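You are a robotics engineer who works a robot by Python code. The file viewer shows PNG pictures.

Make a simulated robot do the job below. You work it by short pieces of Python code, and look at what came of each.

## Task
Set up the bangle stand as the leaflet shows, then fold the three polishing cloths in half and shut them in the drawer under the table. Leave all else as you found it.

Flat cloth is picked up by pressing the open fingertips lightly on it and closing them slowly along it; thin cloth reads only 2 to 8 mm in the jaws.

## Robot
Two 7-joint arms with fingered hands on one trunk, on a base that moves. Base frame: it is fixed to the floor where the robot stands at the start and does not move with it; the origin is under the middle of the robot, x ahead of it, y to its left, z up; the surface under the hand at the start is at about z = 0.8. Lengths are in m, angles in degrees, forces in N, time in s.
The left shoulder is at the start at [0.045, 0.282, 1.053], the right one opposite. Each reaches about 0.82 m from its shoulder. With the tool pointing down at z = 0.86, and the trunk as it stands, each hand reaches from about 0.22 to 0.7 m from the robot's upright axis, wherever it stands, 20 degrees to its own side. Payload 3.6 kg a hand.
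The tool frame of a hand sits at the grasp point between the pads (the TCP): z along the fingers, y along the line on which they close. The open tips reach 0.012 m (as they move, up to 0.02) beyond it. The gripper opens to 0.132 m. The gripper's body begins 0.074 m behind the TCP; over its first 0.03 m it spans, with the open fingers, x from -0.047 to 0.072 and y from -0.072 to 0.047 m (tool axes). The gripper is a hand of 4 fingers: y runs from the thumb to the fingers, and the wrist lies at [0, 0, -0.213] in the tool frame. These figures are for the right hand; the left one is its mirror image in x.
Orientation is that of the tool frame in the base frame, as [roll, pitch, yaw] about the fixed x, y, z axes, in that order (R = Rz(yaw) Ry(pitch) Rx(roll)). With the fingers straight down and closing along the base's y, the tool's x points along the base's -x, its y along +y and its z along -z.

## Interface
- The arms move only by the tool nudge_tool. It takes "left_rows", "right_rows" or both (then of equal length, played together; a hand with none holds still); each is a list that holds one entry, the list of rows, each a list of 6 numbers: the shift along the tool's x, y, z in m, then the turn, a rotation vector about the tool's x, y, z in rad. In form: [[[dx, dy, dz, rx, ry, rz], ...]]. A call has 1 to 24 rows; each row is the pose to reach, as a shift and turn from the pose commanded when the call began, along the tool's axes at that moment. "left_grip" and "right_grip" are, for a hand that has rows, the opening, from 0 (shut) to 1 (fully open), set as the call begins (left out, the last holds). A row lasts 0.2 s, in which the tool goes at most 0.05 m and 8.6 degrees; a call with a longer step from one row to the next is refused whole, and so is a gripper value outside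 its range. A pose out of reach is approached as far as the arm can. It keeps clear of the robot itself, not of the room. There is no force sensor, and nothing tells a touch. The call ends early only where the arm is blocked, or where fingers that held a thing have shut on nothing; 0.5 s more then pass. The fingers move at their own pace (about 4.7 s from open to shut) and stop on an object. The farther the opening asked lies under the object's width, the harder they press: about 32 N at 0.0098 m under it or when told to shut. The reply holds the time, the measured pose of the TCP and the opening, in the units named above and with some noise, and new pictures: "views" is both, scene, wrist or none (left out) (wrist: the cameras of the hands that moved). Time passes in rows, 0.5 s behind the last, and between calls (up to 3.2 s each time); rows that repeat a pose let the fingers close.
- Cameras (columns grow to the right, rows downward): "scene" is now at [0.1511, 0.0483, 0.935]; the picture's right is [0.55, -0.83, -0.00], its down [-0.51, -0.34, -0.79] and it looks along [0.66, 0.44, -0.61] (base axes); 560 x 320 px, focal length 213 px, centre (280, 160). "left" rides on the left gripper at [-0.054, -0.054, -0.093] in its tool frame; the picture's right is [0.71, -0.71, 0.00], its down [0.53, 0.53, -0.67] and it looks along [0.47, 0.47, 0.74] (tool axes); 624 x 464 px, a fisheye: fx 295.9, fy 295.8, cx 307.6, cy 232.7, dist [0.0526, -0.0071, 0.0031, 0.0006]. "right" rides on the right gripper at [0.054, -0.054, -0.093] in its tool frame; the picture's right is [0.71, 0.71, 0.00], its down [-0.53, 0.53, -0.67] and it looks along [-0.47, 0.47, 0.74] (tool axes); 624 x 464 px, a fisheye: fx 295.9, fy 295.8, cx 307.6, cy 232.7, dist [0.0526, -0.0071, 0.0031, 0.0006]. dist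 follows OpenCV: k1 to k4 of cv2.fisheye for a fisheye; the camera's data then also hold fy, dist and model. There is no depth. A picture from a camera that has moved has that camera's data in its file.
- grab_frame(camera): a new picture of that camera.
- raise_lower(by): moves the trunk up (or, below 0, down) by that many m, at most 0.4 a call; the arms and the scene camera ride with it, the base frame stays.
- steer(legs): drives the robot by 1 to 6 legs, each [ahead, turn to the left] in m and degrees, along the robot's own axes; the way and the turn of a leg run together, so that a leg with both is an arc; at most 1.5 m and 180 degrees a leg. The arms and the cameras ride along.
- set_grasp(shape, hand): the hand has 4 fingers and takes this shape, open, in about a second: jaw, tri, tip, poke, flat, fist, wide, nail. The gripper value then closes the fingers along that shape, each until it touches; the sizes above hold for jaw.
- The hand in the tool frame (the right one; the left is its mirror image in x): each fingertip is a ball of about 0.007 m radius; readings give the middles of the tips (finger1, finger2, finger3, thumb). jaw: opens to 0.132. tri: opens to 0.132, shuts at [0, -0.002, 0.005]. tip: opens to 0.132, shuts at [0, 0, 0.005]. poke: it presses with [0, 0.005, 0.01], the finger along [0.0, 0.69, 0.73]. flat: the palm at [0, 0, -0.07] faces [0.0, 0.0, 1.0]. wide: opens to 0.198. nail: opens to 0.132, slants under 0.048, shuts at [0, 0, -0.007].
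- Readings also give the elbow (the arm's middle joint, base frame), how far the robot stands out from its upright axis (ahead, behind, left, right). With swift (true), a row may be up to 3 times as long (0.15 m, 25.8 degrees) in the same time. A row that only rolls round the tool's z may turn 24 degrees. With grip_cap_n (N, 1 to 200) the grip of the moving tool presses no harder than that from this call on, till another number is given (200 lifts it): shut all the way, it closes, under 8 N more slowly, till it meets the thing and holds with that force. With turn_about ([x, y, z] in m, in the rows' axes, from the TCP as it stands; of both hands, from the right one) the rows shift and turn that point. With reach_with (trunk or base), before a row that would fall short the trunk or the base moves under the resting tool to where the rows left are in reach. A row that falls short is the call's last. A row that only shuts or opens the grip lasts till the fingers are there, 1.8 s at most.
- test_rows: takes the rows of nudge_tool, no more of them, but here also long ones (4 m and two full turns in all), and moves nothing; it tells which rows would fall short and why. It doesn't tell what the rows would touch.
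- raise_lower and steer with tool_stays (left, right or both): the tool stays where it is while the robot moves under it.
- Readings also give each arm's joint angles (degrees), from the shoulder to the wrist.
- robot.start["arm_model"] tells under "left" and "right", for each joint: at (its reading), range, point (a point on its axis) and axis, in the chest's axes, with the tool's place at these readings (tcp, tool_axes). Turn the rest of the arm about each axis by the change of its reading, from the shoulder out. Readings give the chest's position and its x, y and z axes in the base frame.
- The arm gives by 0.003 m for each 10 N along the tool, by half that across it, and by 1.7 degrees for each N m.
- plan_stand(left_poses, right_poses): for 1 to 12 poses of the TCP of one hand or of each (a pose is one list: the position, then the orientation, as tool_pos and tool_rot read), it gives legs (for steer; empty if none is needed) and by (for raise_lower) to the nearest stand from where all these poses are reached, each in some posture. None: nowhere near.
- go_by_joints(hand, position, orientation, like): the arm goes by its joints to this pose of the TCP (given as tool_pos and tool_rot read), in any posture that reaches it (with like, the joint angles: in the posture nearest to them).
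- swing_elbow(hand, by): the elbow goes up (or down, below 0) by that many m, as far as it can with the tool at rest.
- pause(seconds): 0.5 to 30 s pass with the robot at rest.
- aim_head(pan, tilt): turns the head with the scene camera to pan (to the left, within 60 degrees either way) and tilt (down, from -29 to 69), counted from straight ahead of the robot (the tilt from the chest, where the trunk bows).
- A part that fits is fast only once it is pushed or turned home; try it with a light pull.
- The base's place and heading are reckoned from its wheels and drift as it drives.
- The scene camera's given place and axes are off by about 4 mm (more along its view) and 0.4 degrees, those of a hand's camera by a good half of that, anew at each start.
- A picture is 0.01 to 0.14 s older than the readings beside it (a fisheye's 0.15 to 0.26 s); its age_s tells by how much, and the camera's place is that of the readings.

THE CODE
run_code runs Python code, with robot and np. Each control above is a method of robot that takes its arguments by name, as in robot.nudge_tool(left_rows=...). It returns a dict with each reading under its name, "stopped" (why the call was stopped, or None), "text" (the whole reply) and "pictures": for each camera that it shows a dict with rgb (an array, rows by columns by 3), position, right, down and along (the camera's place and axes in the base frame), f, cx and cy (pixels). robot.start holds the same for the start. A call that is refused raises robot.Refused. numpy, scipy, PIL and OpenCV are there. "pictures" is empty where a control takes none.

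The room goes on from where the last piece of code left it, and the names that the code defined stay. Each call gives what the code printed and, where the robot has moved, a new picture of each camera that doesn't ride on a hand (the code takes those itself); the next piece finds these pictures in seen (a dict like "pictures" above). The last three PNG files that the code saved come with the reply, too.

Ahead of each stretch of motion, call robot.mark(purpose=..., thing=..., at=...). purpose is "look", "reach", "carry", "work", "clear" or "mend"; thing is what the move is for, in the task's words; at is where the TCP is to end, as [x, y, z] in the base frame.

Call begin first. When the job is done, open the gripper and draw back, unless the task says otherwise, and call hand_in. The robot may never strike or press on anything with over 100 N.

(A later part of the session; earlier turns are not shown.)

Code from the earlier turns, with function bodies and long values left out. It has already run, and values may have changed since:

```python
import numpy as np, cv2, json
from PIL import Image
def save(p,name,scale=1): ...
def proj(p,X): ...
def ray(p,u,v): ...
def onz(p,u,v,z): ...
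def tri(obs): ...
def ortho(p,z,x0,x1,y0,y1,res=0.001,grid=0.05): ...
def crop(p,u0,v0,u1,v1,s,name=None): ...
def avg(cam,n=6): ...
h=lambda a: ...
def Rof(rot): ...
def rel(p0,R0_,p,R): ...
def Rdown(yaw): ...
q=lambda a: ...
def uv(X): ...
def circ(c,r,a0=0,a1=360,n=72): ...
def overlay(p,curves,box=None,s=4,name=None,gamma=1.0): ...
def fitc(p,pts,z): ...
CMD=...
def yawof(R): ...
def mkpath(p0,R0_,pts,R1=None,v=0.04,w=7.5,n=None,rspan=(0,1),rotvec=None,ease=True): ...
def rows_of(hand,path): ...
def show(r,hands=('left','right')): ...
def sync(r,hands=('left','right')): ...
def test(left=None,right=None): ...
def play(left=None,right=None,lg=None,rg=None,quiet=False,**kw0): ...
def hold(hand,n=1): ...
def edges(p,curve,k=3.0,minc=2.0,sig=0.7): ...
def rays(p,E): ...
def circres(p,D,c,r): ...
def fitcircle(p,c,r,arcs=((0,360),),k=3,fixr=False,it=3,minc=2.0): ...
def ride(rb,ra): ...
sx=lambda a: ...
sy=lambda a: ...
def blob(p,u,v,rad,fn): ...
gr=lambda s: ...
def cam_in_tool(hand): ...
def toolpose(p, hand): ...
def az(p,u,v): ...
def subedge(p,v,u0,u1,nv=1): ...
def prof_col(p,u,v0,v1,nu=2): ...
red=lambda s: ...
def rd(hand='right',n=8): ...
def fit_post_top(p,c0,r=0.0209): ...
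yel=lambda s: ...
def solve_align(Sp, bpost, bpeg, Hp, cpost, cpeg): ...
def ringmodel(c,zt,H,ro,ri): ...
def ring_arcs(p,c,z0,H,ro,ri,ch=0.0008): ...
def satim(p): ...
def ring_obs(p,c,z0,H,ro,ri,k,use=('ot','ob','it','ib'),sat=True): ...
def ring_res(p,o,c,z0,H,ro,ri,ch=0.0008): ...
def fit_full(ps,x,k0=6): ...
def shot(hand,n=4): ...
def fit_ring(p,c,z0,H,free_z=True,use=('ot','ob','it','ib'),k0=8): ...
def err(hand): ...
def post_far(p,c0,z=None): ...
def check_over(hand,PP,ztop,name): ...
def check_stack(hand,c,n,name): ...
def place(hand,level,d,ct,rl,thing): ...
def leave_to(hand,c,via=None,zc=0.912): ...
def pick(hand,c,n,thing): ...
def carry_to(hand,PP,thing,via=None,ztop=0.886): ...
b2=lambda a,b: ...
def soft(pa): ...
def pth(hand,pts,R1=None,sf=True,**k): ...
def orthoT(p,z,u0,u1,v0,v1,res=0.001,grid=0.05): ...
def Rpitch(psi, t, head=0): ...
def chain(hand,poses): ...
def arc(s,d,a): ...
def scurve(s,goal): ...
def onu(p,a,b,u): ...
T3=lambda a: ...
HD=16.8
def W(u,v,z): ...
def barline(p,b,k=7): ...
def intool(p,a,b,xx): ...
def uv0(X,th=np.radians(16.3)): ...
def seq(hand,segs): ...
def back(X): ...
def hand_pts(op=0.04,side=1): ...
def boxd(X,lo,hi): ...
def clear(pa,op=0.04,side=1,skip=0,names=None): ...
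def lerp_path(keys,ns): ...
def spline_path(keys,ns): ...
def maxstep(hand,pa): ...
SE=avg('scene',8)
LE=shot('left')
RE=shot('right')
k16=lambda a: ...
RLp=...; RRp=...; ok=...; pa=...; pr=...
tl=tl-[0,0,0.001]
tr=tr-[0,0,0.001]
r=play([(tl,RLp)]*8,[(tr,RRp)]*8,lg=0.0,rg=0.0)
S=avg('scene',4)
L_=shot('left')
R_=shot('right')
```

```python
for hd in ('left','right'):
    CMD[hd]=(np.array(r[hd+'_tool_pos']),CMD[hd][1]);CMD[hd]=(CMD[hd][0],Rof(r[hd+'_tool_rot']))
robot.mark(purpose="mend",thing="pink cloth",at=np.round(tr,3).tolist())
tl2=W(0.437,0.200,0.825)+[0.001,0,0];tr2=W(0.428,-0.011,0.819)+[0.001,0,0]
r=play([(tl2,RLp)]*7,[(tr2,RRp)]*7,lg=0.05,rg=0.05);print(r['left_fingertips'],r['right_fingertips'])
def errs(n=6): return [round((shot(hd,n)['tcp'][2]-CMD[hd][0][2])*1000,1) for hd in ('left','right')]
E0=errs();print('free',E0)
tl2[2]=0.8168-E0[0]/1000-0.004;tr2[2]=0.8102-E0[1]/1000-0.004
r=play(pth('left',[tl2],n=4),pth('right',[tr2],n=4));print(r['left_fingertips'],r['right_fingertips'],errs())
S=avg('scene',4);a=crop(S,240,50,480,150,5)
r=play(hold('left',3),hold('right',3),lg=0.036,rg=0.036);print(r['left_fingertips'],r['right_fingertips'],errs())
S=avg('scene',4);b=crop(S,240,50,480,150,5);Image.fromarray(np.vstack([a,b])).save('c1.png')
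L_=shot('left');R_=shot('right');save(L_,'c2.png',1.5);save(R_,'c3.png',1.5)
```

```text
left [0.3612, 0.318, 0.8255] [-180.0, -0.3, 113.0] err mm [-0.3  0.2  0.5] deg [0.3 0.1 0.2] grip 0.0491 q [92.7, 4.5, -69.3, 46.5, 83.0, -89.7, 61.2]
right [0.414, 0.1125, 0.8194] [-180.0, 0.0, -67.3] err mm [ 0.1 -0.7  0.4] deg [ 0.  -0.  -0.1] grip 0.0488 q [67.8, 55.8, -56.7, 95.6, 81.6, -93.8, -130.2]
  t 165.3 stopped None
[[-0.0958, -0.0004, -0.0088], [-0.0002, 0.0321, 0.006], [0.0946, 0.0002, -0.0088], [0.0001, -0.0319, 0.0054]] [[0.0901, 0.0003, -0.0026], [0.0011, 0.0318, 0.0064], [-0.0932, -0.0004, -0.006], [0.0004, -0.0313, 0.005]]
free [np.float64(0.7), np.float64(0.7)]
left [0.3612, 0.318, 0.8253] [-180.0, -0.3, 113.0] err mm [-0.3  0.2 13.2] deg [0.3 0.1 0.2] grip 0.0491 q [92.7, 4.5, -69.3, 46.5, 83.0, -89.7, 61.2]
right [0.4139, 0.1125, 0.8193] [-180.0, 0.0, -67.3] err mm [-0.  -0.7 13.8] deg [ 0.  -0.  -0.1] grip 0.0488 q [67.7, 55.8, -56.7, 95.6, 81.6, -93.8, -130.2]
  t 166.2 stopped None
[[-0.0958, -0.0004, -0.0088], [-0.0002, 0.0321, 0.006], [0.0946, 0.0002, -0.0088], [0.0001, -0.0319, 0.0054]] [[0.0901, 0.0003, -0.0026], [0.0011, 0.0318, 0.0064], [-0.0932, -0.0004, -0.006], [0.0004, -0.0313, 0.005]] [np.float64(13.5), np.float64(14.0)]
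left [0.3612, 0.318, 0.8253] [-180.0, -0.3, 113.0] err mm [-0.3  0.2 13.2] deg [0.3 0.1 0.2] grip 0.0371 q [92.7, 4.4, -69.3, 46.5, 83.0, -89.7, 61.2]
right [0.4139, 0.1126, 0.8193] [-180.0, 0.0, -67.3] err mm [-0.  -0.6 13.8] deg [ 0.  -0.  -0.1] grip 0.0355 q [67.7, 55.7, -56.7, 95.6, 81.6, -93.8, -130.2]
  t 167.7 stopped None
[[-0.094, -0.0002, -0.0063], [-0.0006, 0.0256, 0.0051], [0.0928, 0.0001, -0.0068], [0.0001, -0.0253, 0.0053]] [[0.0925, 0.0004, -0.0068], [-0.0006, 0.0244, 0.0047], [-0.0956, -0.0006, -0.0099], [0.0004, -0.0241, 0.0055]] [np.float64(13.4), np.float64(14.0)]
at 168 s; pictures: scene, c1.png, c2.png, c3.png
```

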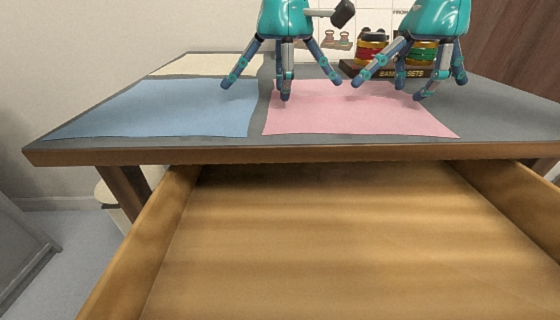

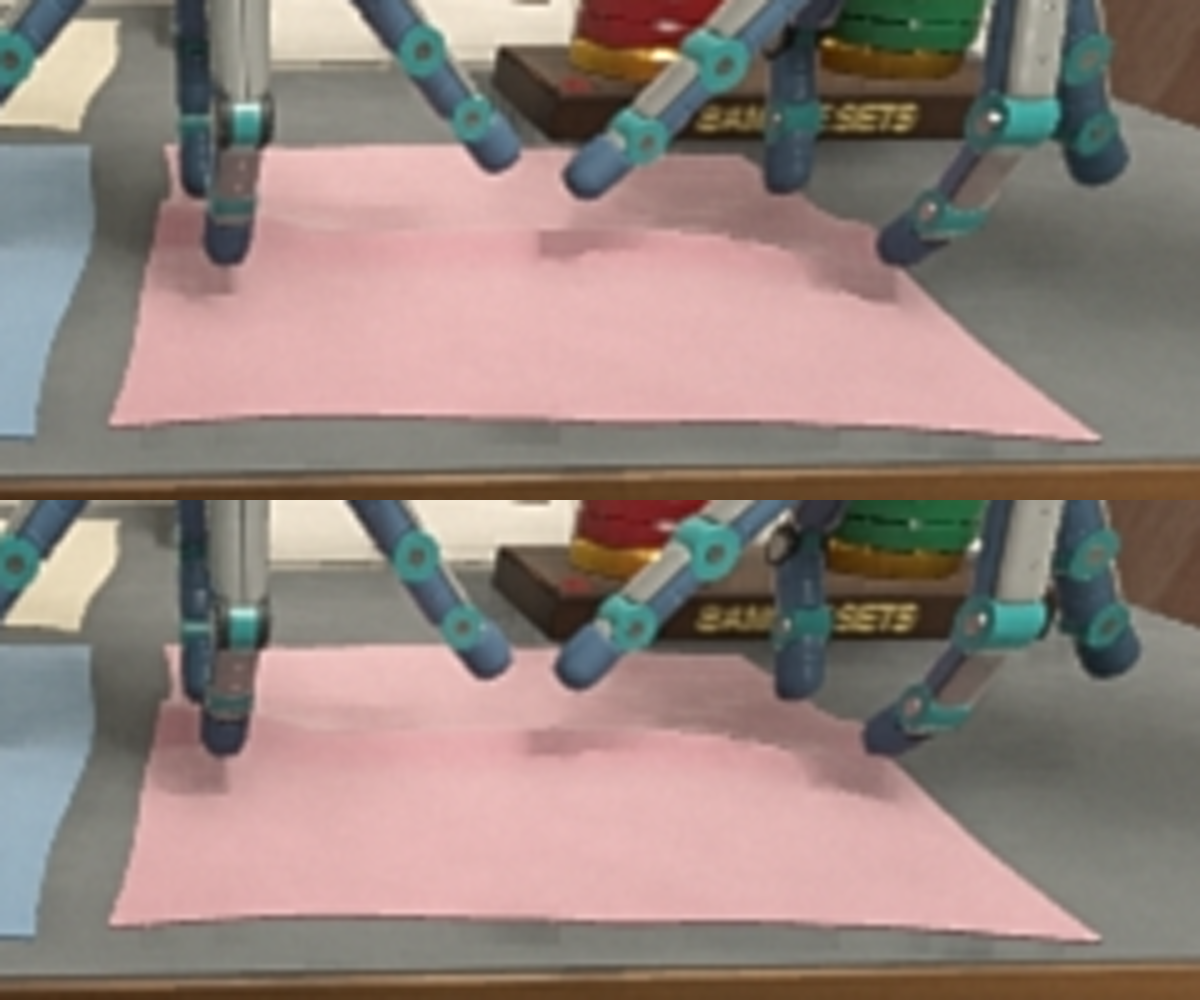

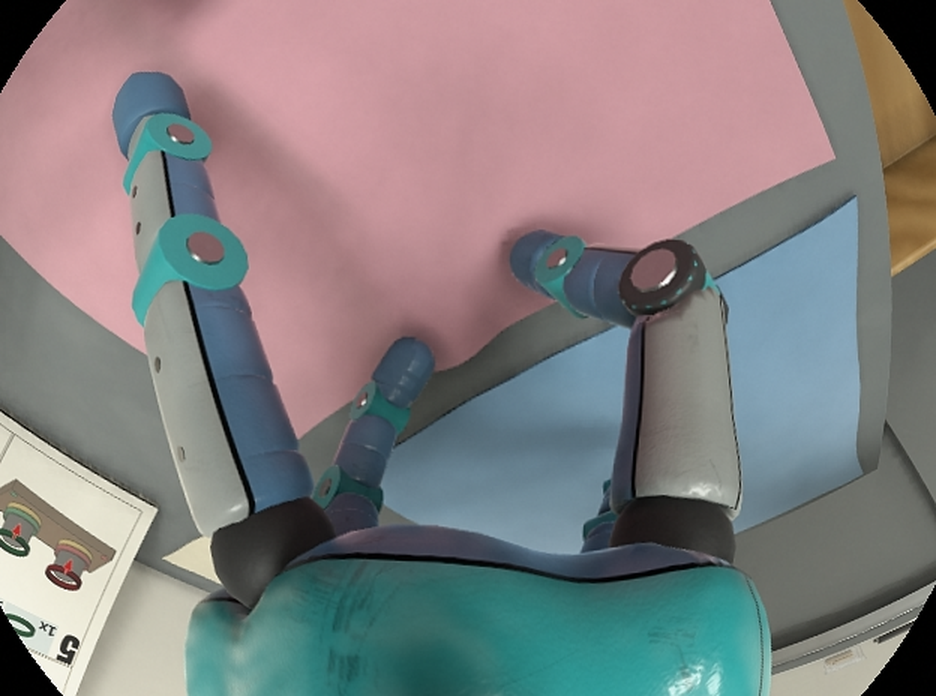

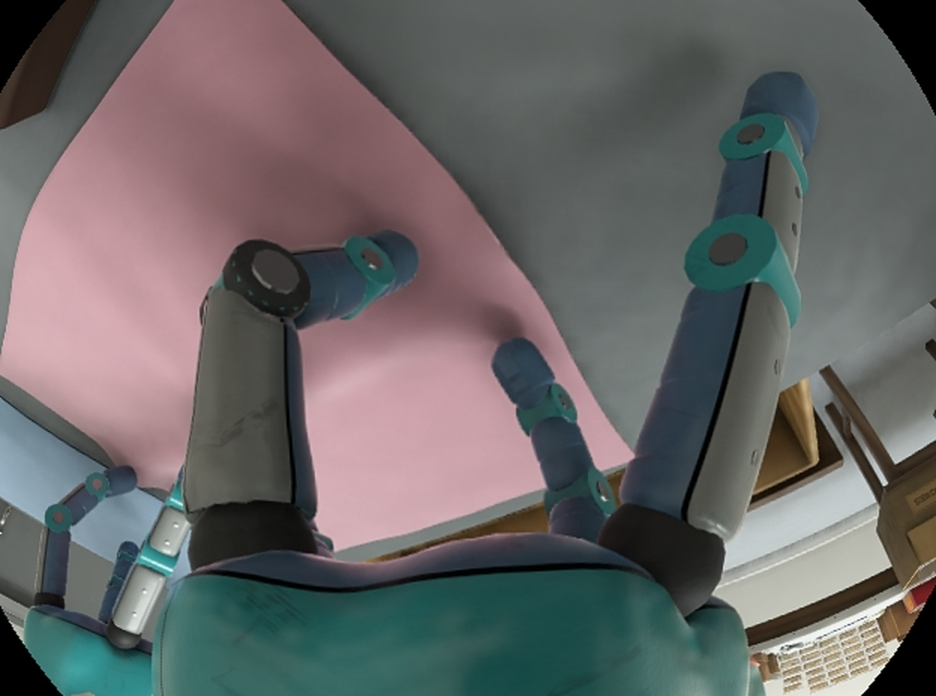

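```python
CMD['left']=(W(0.437,0.200,0.825)+[0.001,0,0],RLp);CMD['right']=(W(0.428,-0.011,0.819)+[0.001,0,0],RRp)
_play=play
def play(left=None,right=None,**kw):
    cp=lambda pa:[(np.array(p,float).copy(),R.copy()) for p,R in pa] if pa else pa
    return _play(cp(left),cp(right),**kw)
tl3=CMD['left'][0].copy();tr3=CMD['right'][0].copy();tl3[2]=0.8168-0.0007-0.004;tr3[2]=0.8102-0.0007-0.004
robot.mark(purpose="mend",thing="pink cloth",at=np.round(tr3,3).tolist())
r=play(hold('left',2)+pth('left',[tl3],n=5),hold('right',2)+pth('right',[tr3],n=5),lg=0.06,rg=0.06);print(r['left_fingertips'],r['right_fingertips'],errs())
S=avg('scene',4);a=crop(S,240,50,480,150,5)
r=play(hold('left',4),hold('right',4),lg=0.04,rg=0.04);print(r['left_fingertips'],r['right_fingertips'],errs())
S=avg('scene',4);b=crop(S,240,50,480,150,5);Image.fromarray(np.vstack([a,b])).save('c1.png')
L_=shot('left');R_=shot('right');save(L_,'c2.png',1.5);save(R_,'c3.png',1.5)
```

```text
left [0.3608, 0.3181, 0.8164] [-180.0, -0.2, 113.0] err mm [-0.7  0.3  4.3] deg [0.2 0.1 0.2] grip 0.0601 q [91.9, 3.9, -69.5, 45.6, 82.4, -88.9, 60.7]
right [0.4136, 0.1132, 0.8095] [179.8, 0.0, -67.2] err mm [-0.3  0.   4. ] deg [-0.1  0.2  0. ] grip 0.0597 q [67.0, 55.1, -57.2, 94.7, 80.8, -93.0, -130.7]
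  t 170.0 stopped None
[[-0.094, -0.0002, -0.0063], [-0.0003, 0.036, 0.0047], [0.0928, 0.0001, -0.0068], [0.0001, -0.0358, 0.0054]] [[0.0921, 0.0002, -0.0062], [0.0004, 0.0363, 0.006], [-0.0956, -0.0006, -0.0099], [0.0001, -0.0356, 0.0045]] [np.float64(4.6), np.float64(4.1)]
STOPPED clock: 171.8
left_tool_pos: [0.3606, 0.3172, 0.8141]
left_tool_rot: [179.9, -0.3, 112.9]
left_grip_width: 0.009
left_shape: tip
left_fingertips: [[-0.0814, -0.0002, 0.0028], [0.0005, 0.0044, -0.0013], [0.0817, -0.0006, 0.0021], [0.0002, -0.0086, 0.0015]]
left_joint angles: [91.7, 3.8, -69.7, 45.8, 82.3, -88.7, 60.8]
left_elbow: [0.1161, 0.47, 1.04]
right_tool_pos: [0.4136, 0.1138, 0.8097]
right_tool_rot: [-179.8, 0.1, -67.3]
right_grip_width: 0.0445
right_shape: tip
right_fingertips: [[0.0921, 0.0002, -0.0062], [0.0001, 0.027, 0.0055], [-0.0963, 0.0001, -0.0091], [-0.0003, -0.0313, 0.005]]
right_joint angles: [66.9, 55.2, -57.1, 95.2, 80.5, -92.7, -130.3]
right_elbow: [0.298, -0.1531, 1.0139]
left joints allow a turn about the tool's z of: [230.0, -110.0]
right joints allow a turn about the tool's z of: [310.0, -40.0]
trunk travel left (down, up): [-0.332, 0.344]
robot x, y, heading: [-0.1478, 0.1767, 21.1]
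stands out: [0.58, 0.26, 0.35, 0.54]
chest position: [-0.1344, 0.1841, 1.0543]
chest axes: [[0.9301, 0.3598, -0.0738], [-0.3608, 0.9327, -0.0002], [0.0688, 0.0268, 0.9973]]
head pan, tilt: [-6.0, 36.1]
stopped in row 2 (right hand): the held thing left the tool; the commanded pose is now the measured one
left [0.3606, 0.3172, 0.8141] [179.9, -0.3, 112.9] err mm [-0.9 -0.6  2. ] deg [0.3 0.  0.1] grip 0.009 q [91.7, 3.8, -69.7, 45.8, 82.3, -88.7, 60.8]
right [0.4136, 0.1138, 0.8097] [-179.8, 0.1, -67.3] err mm [-0.3  0.6  4.2] deg [ 0.2 -0.1 -0.1] grip 0.0445 q [66.9, 55.2, -57.1, 95.2, 80.5, -92.7, -130.3]
  t 171.8 stopped stopped in row 2 (right hand): the held thing left the tool; the commanded pose is now the measured one
[[-0.0814, -0.0002, 0.0028], [0.0005, 0.0044, -0.0013], [0.0817, -0.0006, 0.0021], [0.0002, -0.0086, 0.0015]] [[0.0921, 0.0002, -0.0062], [0.0001, 0.027, 0.0055], [-0.0963, 0.0001, -0.0091], [-0.0003, -0.0313, 0.005]] [np.float64(3.6), np.float64(4.5)]
at 172 s; pictures: scene, c1.png, c2.png, c3.png
```

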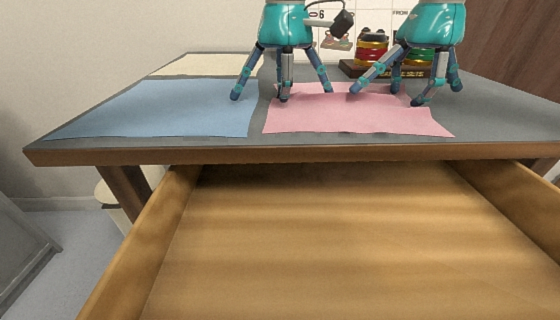

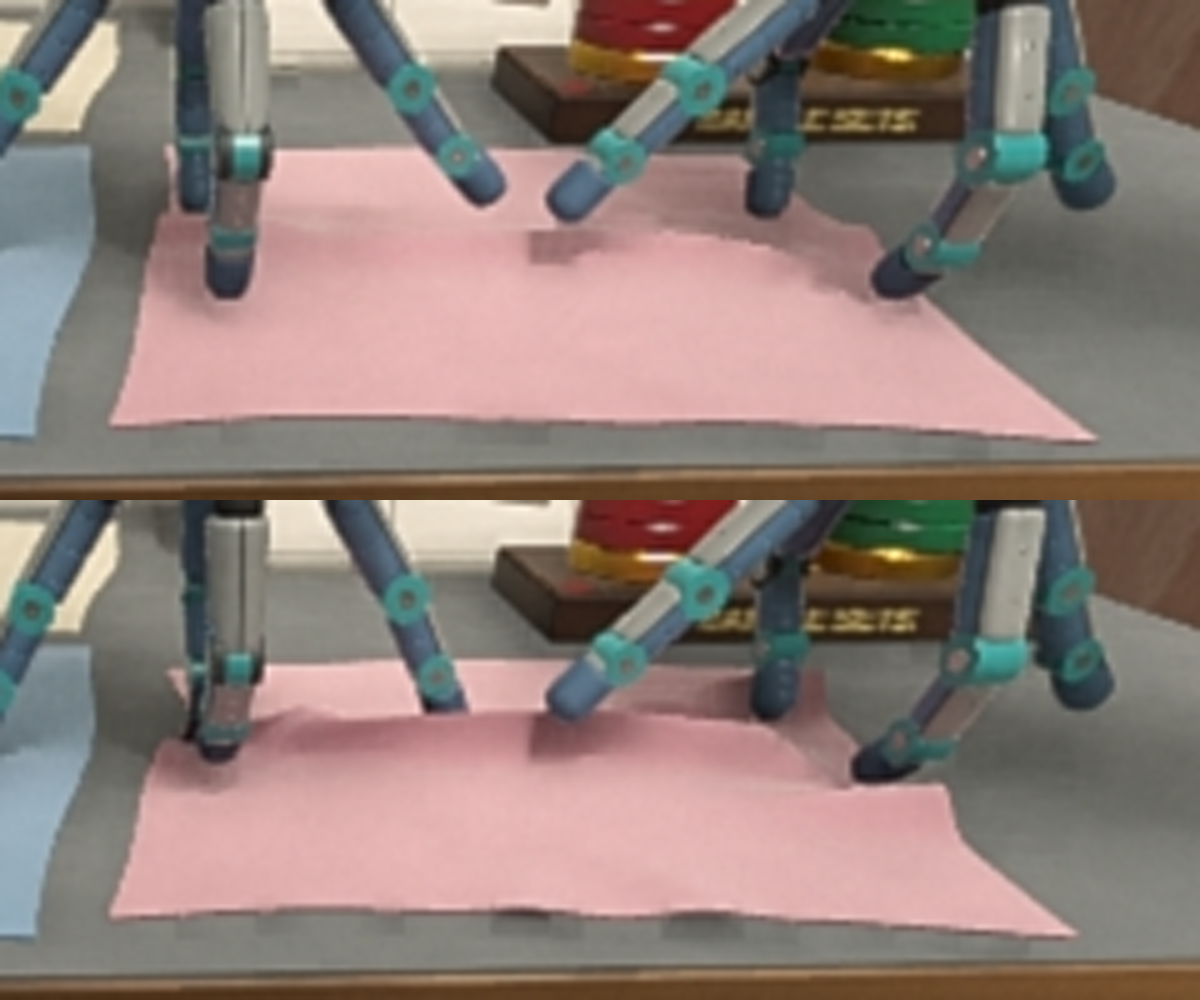

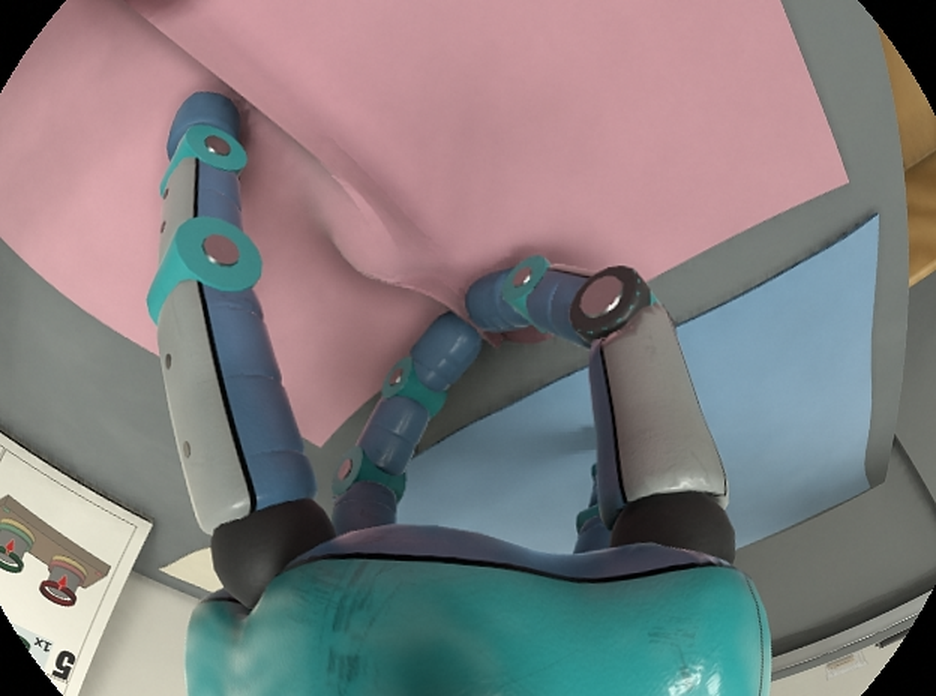

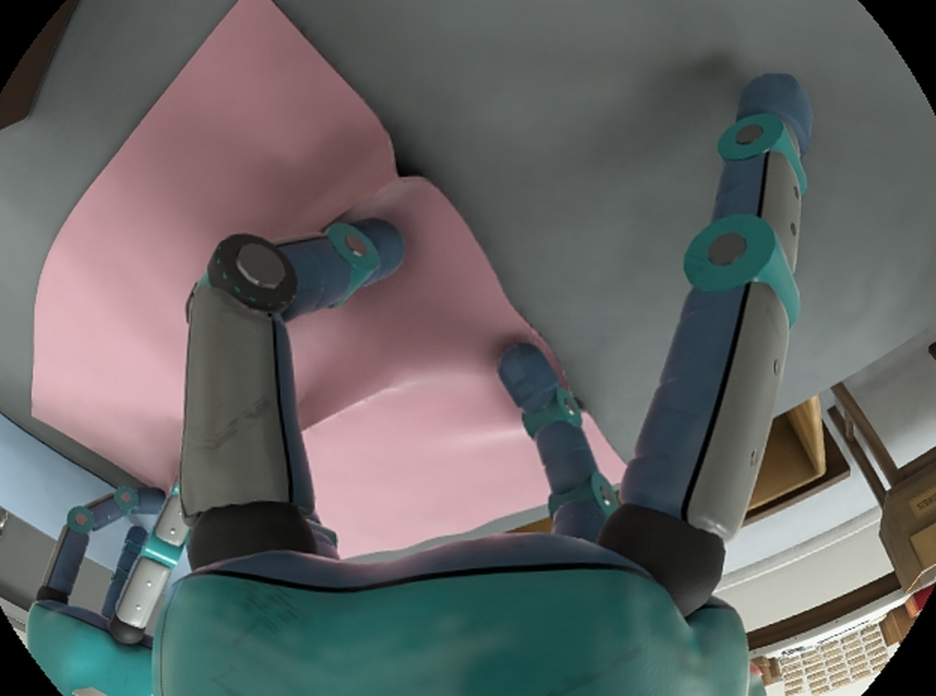

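```python
L_=shot('left');R_=shot('right');S=avg('scene',6)
print(L_['tcp'],R_['tcp'])
im=crop(R_,130,60,450,340,4);Image.fromarray(np.clip((im.astype(float)-60)*1.6,0,255).astype(np.uint8)).save('c1.png')
im=crop(L_,180,80,440,300,4);Image.fromarray(np.clip((im.astype(float)-60)*1.6,0,255).astype(np.uint8)).save('c2.png')
im=crop(S,340,65,470,145,11);Image.fromarray(np.clip((im.astype(float)-60)*1.4,0,255).astype(np.uint8)).save('c3.png')
```

```text
[0.3603 0.3166 0.8157] [0.4137 0.1146 0.81  ]
at 172 s; pictures: c1.png, c2.png, c3.png
```

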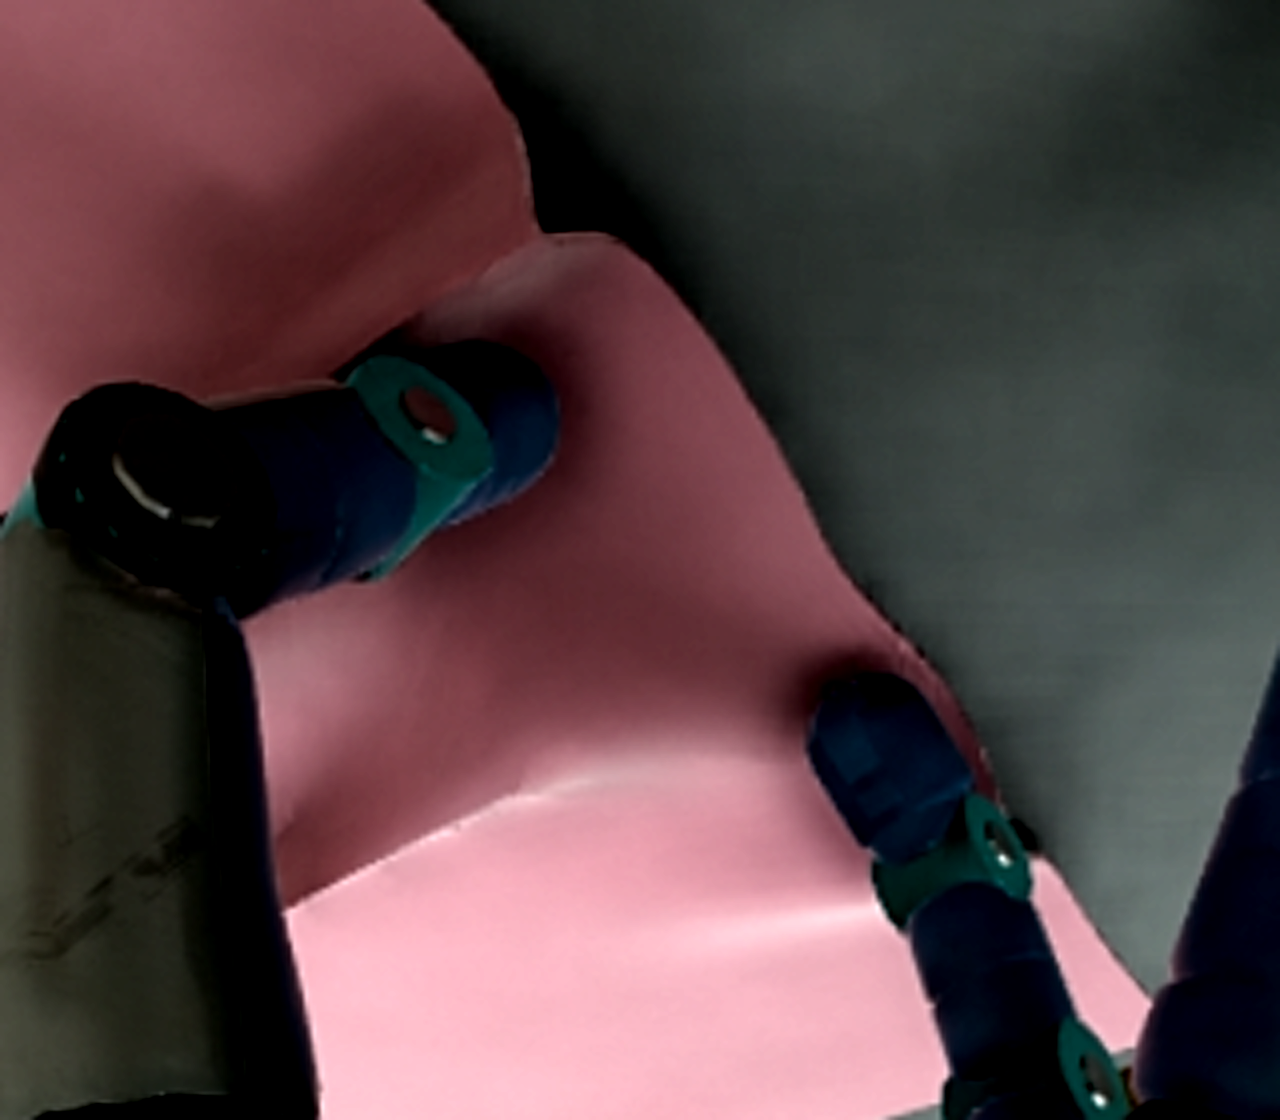

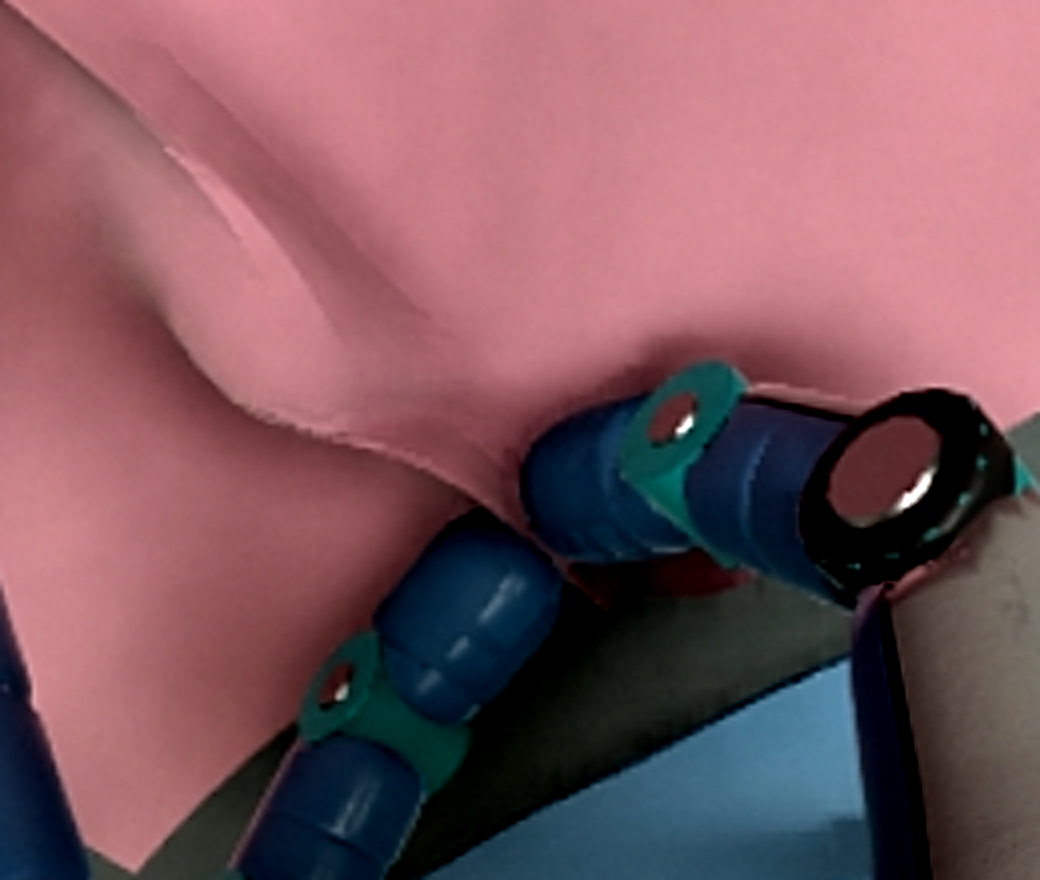

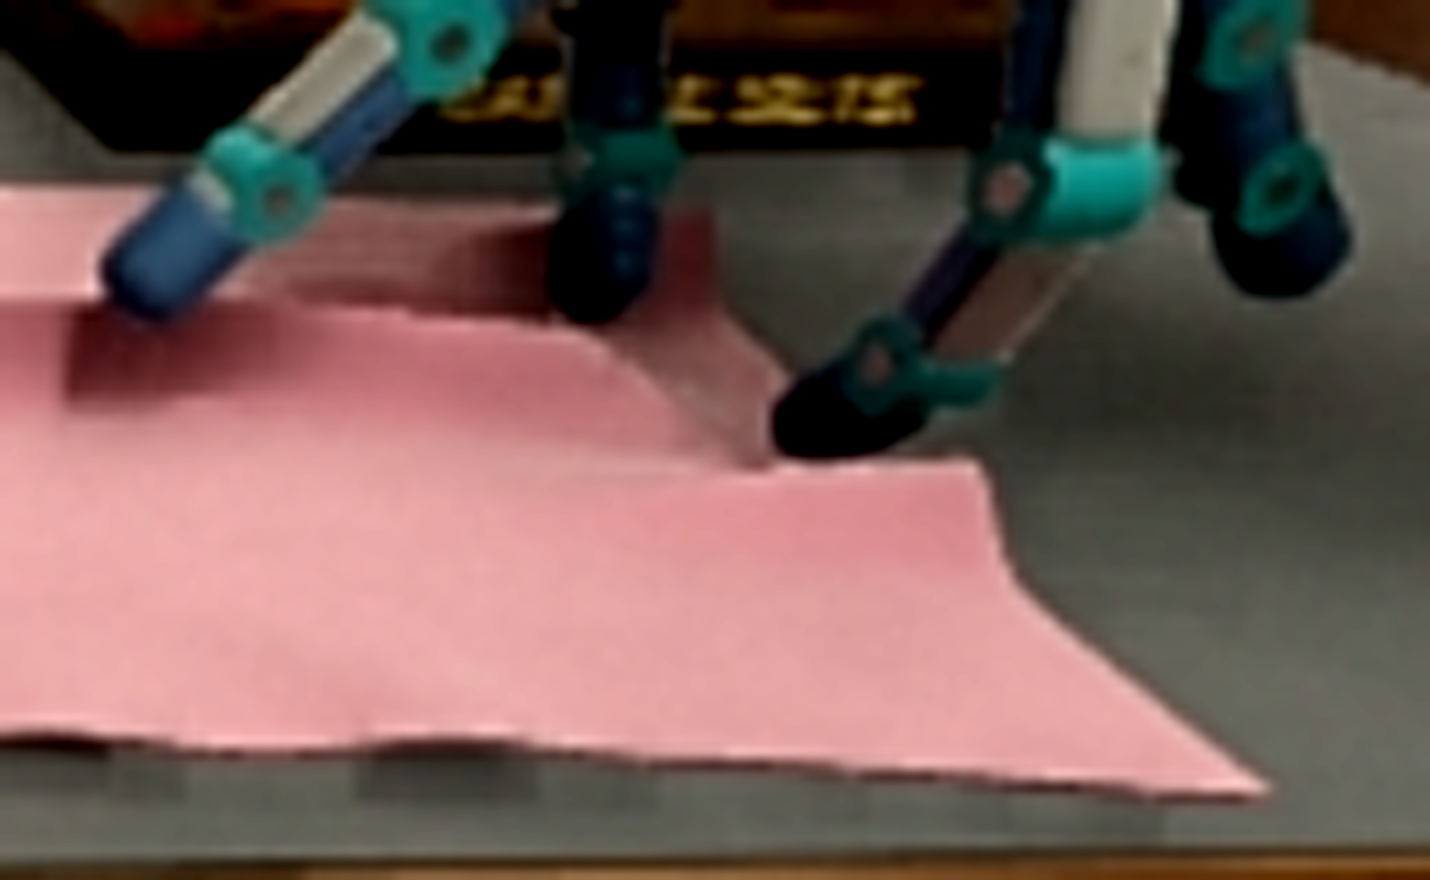

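```python
sync(r)
robot.mark(purpose="mend",thing="pink cloth",at=np.round(CMD['right'][0],3).tolist())
up=W(0.428,-0.005,0.835)+[0.001,0,0]
pr=pth('right',[up],RRp,n=4)
r=play(hold('left',1),pr+[pr[-1]]*4,lg=0.0,rg=0.09,grip_cap_n=12);print(r['left_fingertips'],r['right_fingertips'],errs())
L_=shot('left');R_=shot('right');S=avg('scene',6)
crop(S,240,50,480,150,6,'c1.png');save(L_,'c2.png',1.5);save(R_,'c3.png',1.5)
```

```text
left [0.3609, 0.3172, 0.8168] [179.9, -0.2, 112.9] err mm [0.3 0.  2.7] deg [-0.1 -0.  -0. ] grip 0.0097 q [92.0, 3.9, -69.5, 45.9, 82.4, -88.9, 60.8]
right [0.4116, 0.118, 0.8325] [-179.9, 0.0, -67.3] err mm [-0.6 -0.9 -2.5] deg [ 0.  -0.1 -0.1] grip 0.092 q [69.1, 55.3, -56.1, 95.5, 82.4, -95.3, -129.5]
  t 174.0 stopped None
[[-0.0763, 0.0001, 0.0041], [-0.0003, 0.006, 0.0015], [0.0774, -0.0005, 0.0042], [-0.0004, -0.0072, 0.0033]] [[0.0905, 0.0, -0.0031], [-0.0004, 0.053, 0.0047], [-0.0963, 0.0001, -0.0091], [-0.0002, -0.0514, 0.0047]] [np.float64(3.1), np.float64(-2.1)]
at 174 s; pictures: scene, c1.png, c2.png, c3.png
```

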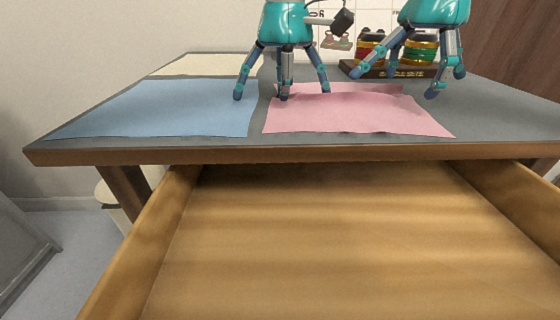

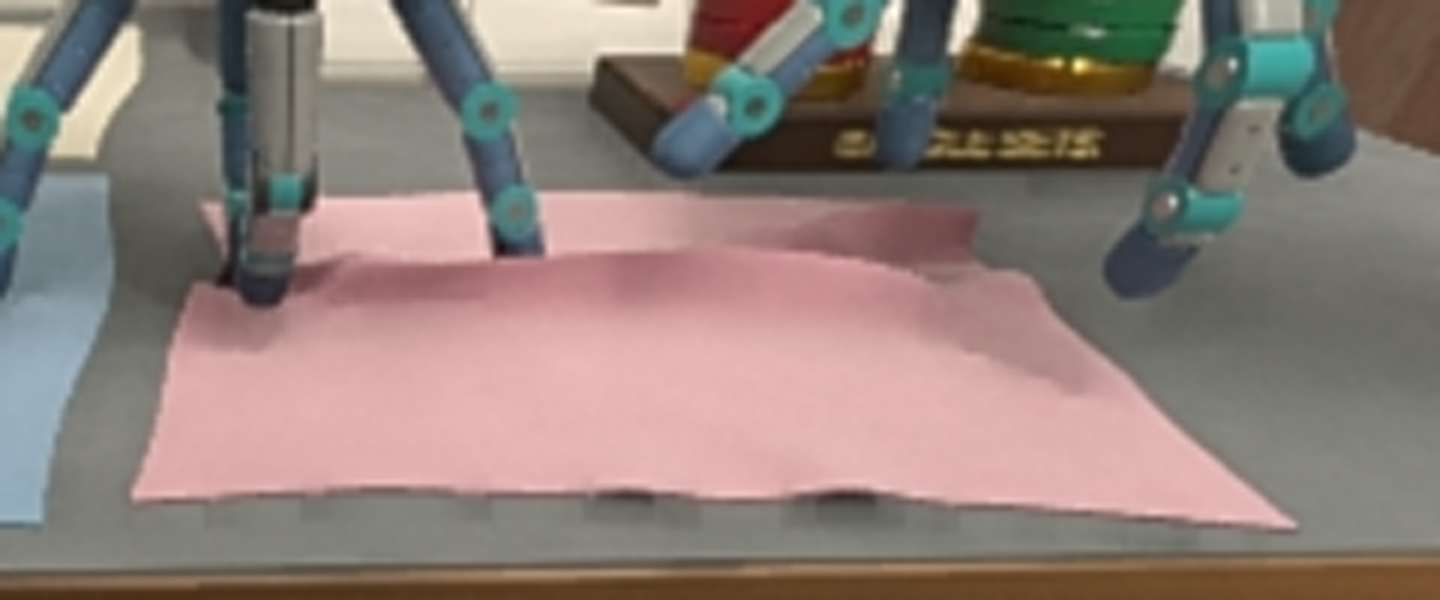

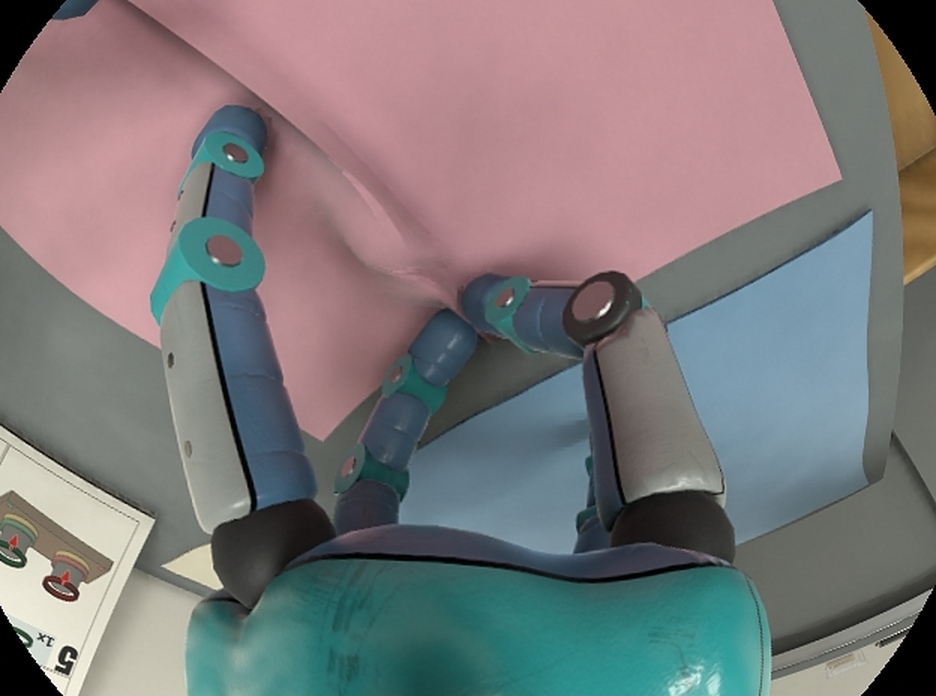

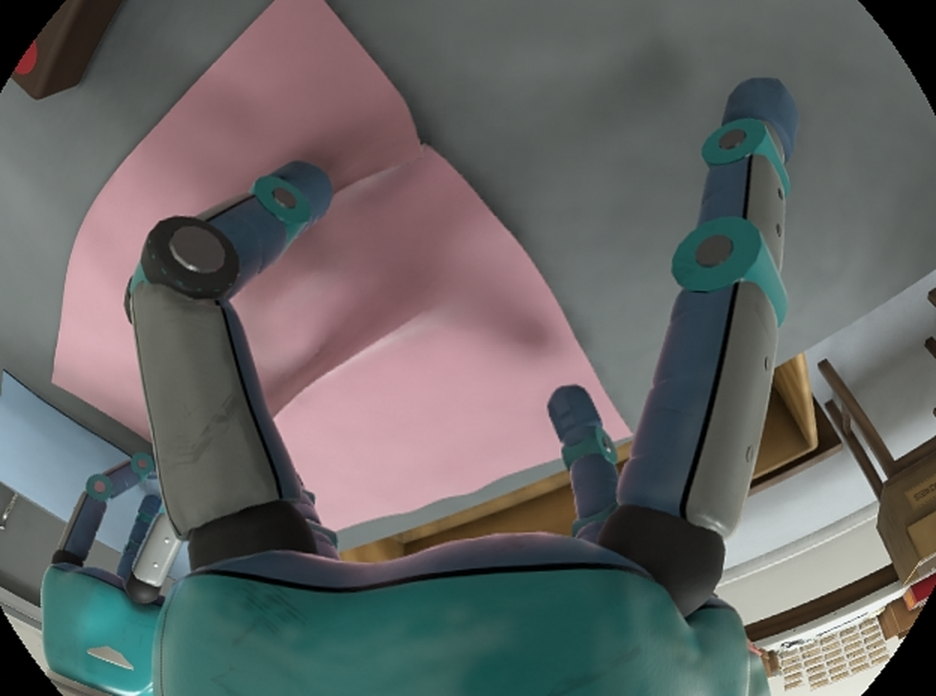

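```python
def nullerr(hand):
    p=shot(hand,6);CMD[hand]=(p['tcp'].copy(),CMD[hand][1])
nullerr('right')
robot.mark(purpose="work",thing="fold the pink cloth",at=np.round(CMD['left'][0]+[0,0,0.04],3).tolist())
r=play(left=pth('left',[CMD['left'][0]+[0,0,0.04]],v=0.01));print(r['left_fingertips'])
nullerr('left')
L_=shot('left');R_=shot('right');S=avg('scene',6)
crop(S,240,30,480,150,6,'c1.png');save(L_,'c2.png',1.5);save(R_,'c3.png',1.5)
```

```text
left [0.3609, 0.3182, 0.8519] [-180.0, -0.3, 113.0] err mm [ 0.3  1.  -2.2] deg [-0.   0.1  0.1] grip 0.0094 q [94.7, 5.3, -67.3, 47.2, 83.4, -92.4, 61.5]
  t 175.9 stopped None
[[-0.0763, 0.0001, 0.0041], [-0.0003, 0.006, 0.0015], [0.0754, -0.0001, 0.0052], [-0.0004, -0.0072, 0.0033]]
at 176 s; pictures: scene, c1.png, c2.png, c3.png
```

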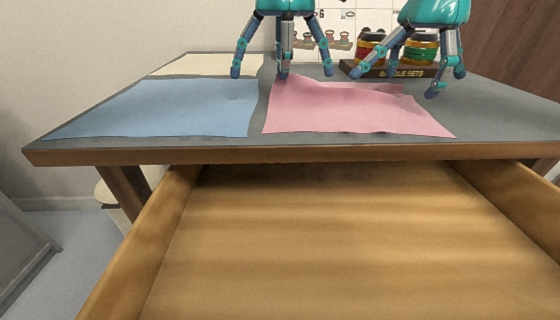

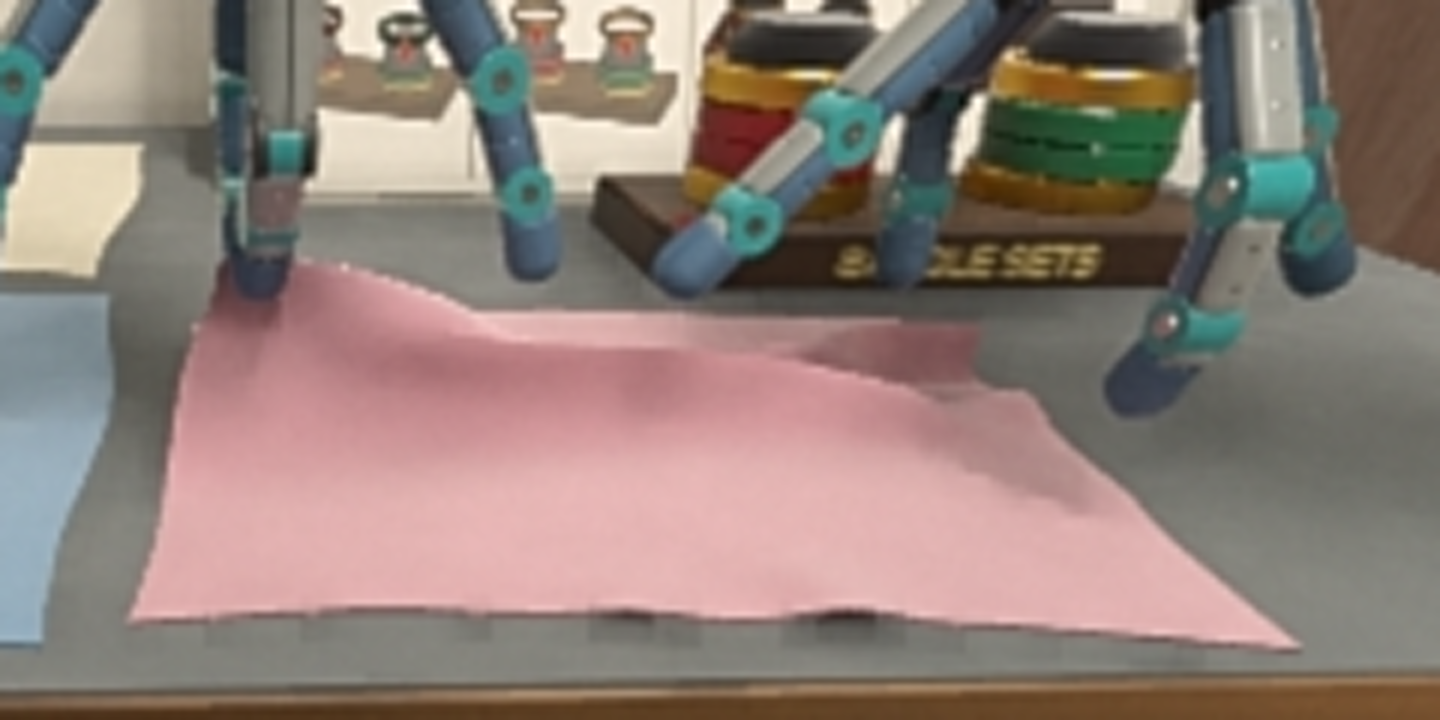

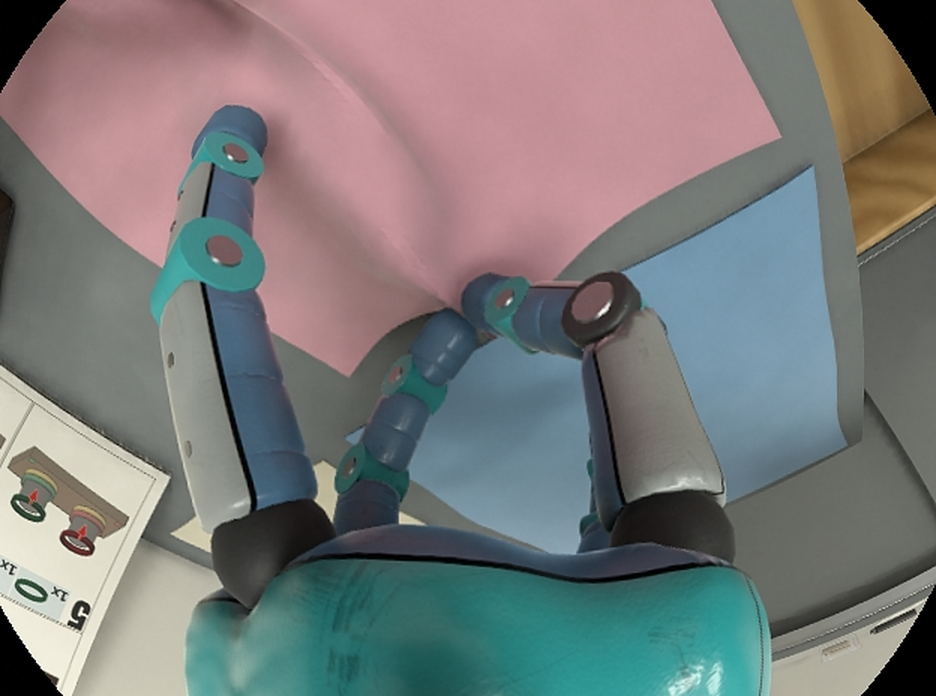

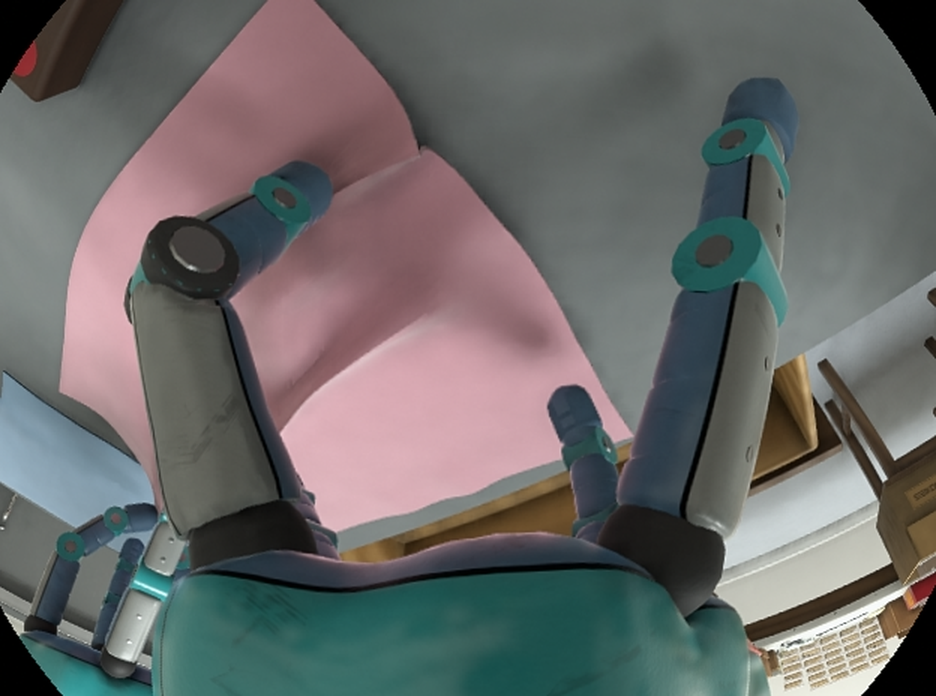

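```python
k15=lambda a:(a+.5)/1.5-.5
print('left near/far',uv(onz(L_,k15(780),k15(137),0.805)),uv(onz(L_,k15(349),k15(376),0.805)),uv(L_['tcp']))
s6=lambda a,b:(240+(a+.5)/6-.5,30+(b+.5)/6-.5)
print('scene',[uv(onz(S,*s6(a,b),0.806)) for a,b in ((130,622),(1302,650),(975,383),(1030,392))])
print('right near',uv(onz(R_,k15(634),k15(438),0.7985)),'far',uv(onz(R_,k15(298),k15(-14),0.7985)),'buckle',uv(onz(R_,k15(422),k15(150),0.812)),uv(R_['tcp']))
Image.fromarray(orthoT(R_,0.7985,0.28,0.6,-0.1,0.25,0.0004,0.02)).save('c3.png')
```

```text
left near/far [0.3199 0.2291 0.805 ] [0.5197 0.2174 0.805 ] [0.4371 0.1996 0.8522]
scene [array([0.319 , 0.2345, 0.806 ]), array([ 0.3   , -0.0102,  0.806 ]), array([ 0.4648, -0.0234,  0.806 ]), array([ 0.4562, -0.0362,  0.806 ])]
right near [ 0.298  -0.011   0.7985] far [ 0.5227 -0.0282  0.7985] buckle [ 0.468  -0.0247  0.812 ] [ 0.4294 -0.0052  0.8324]
at 176 s; pictures: c3.png
```

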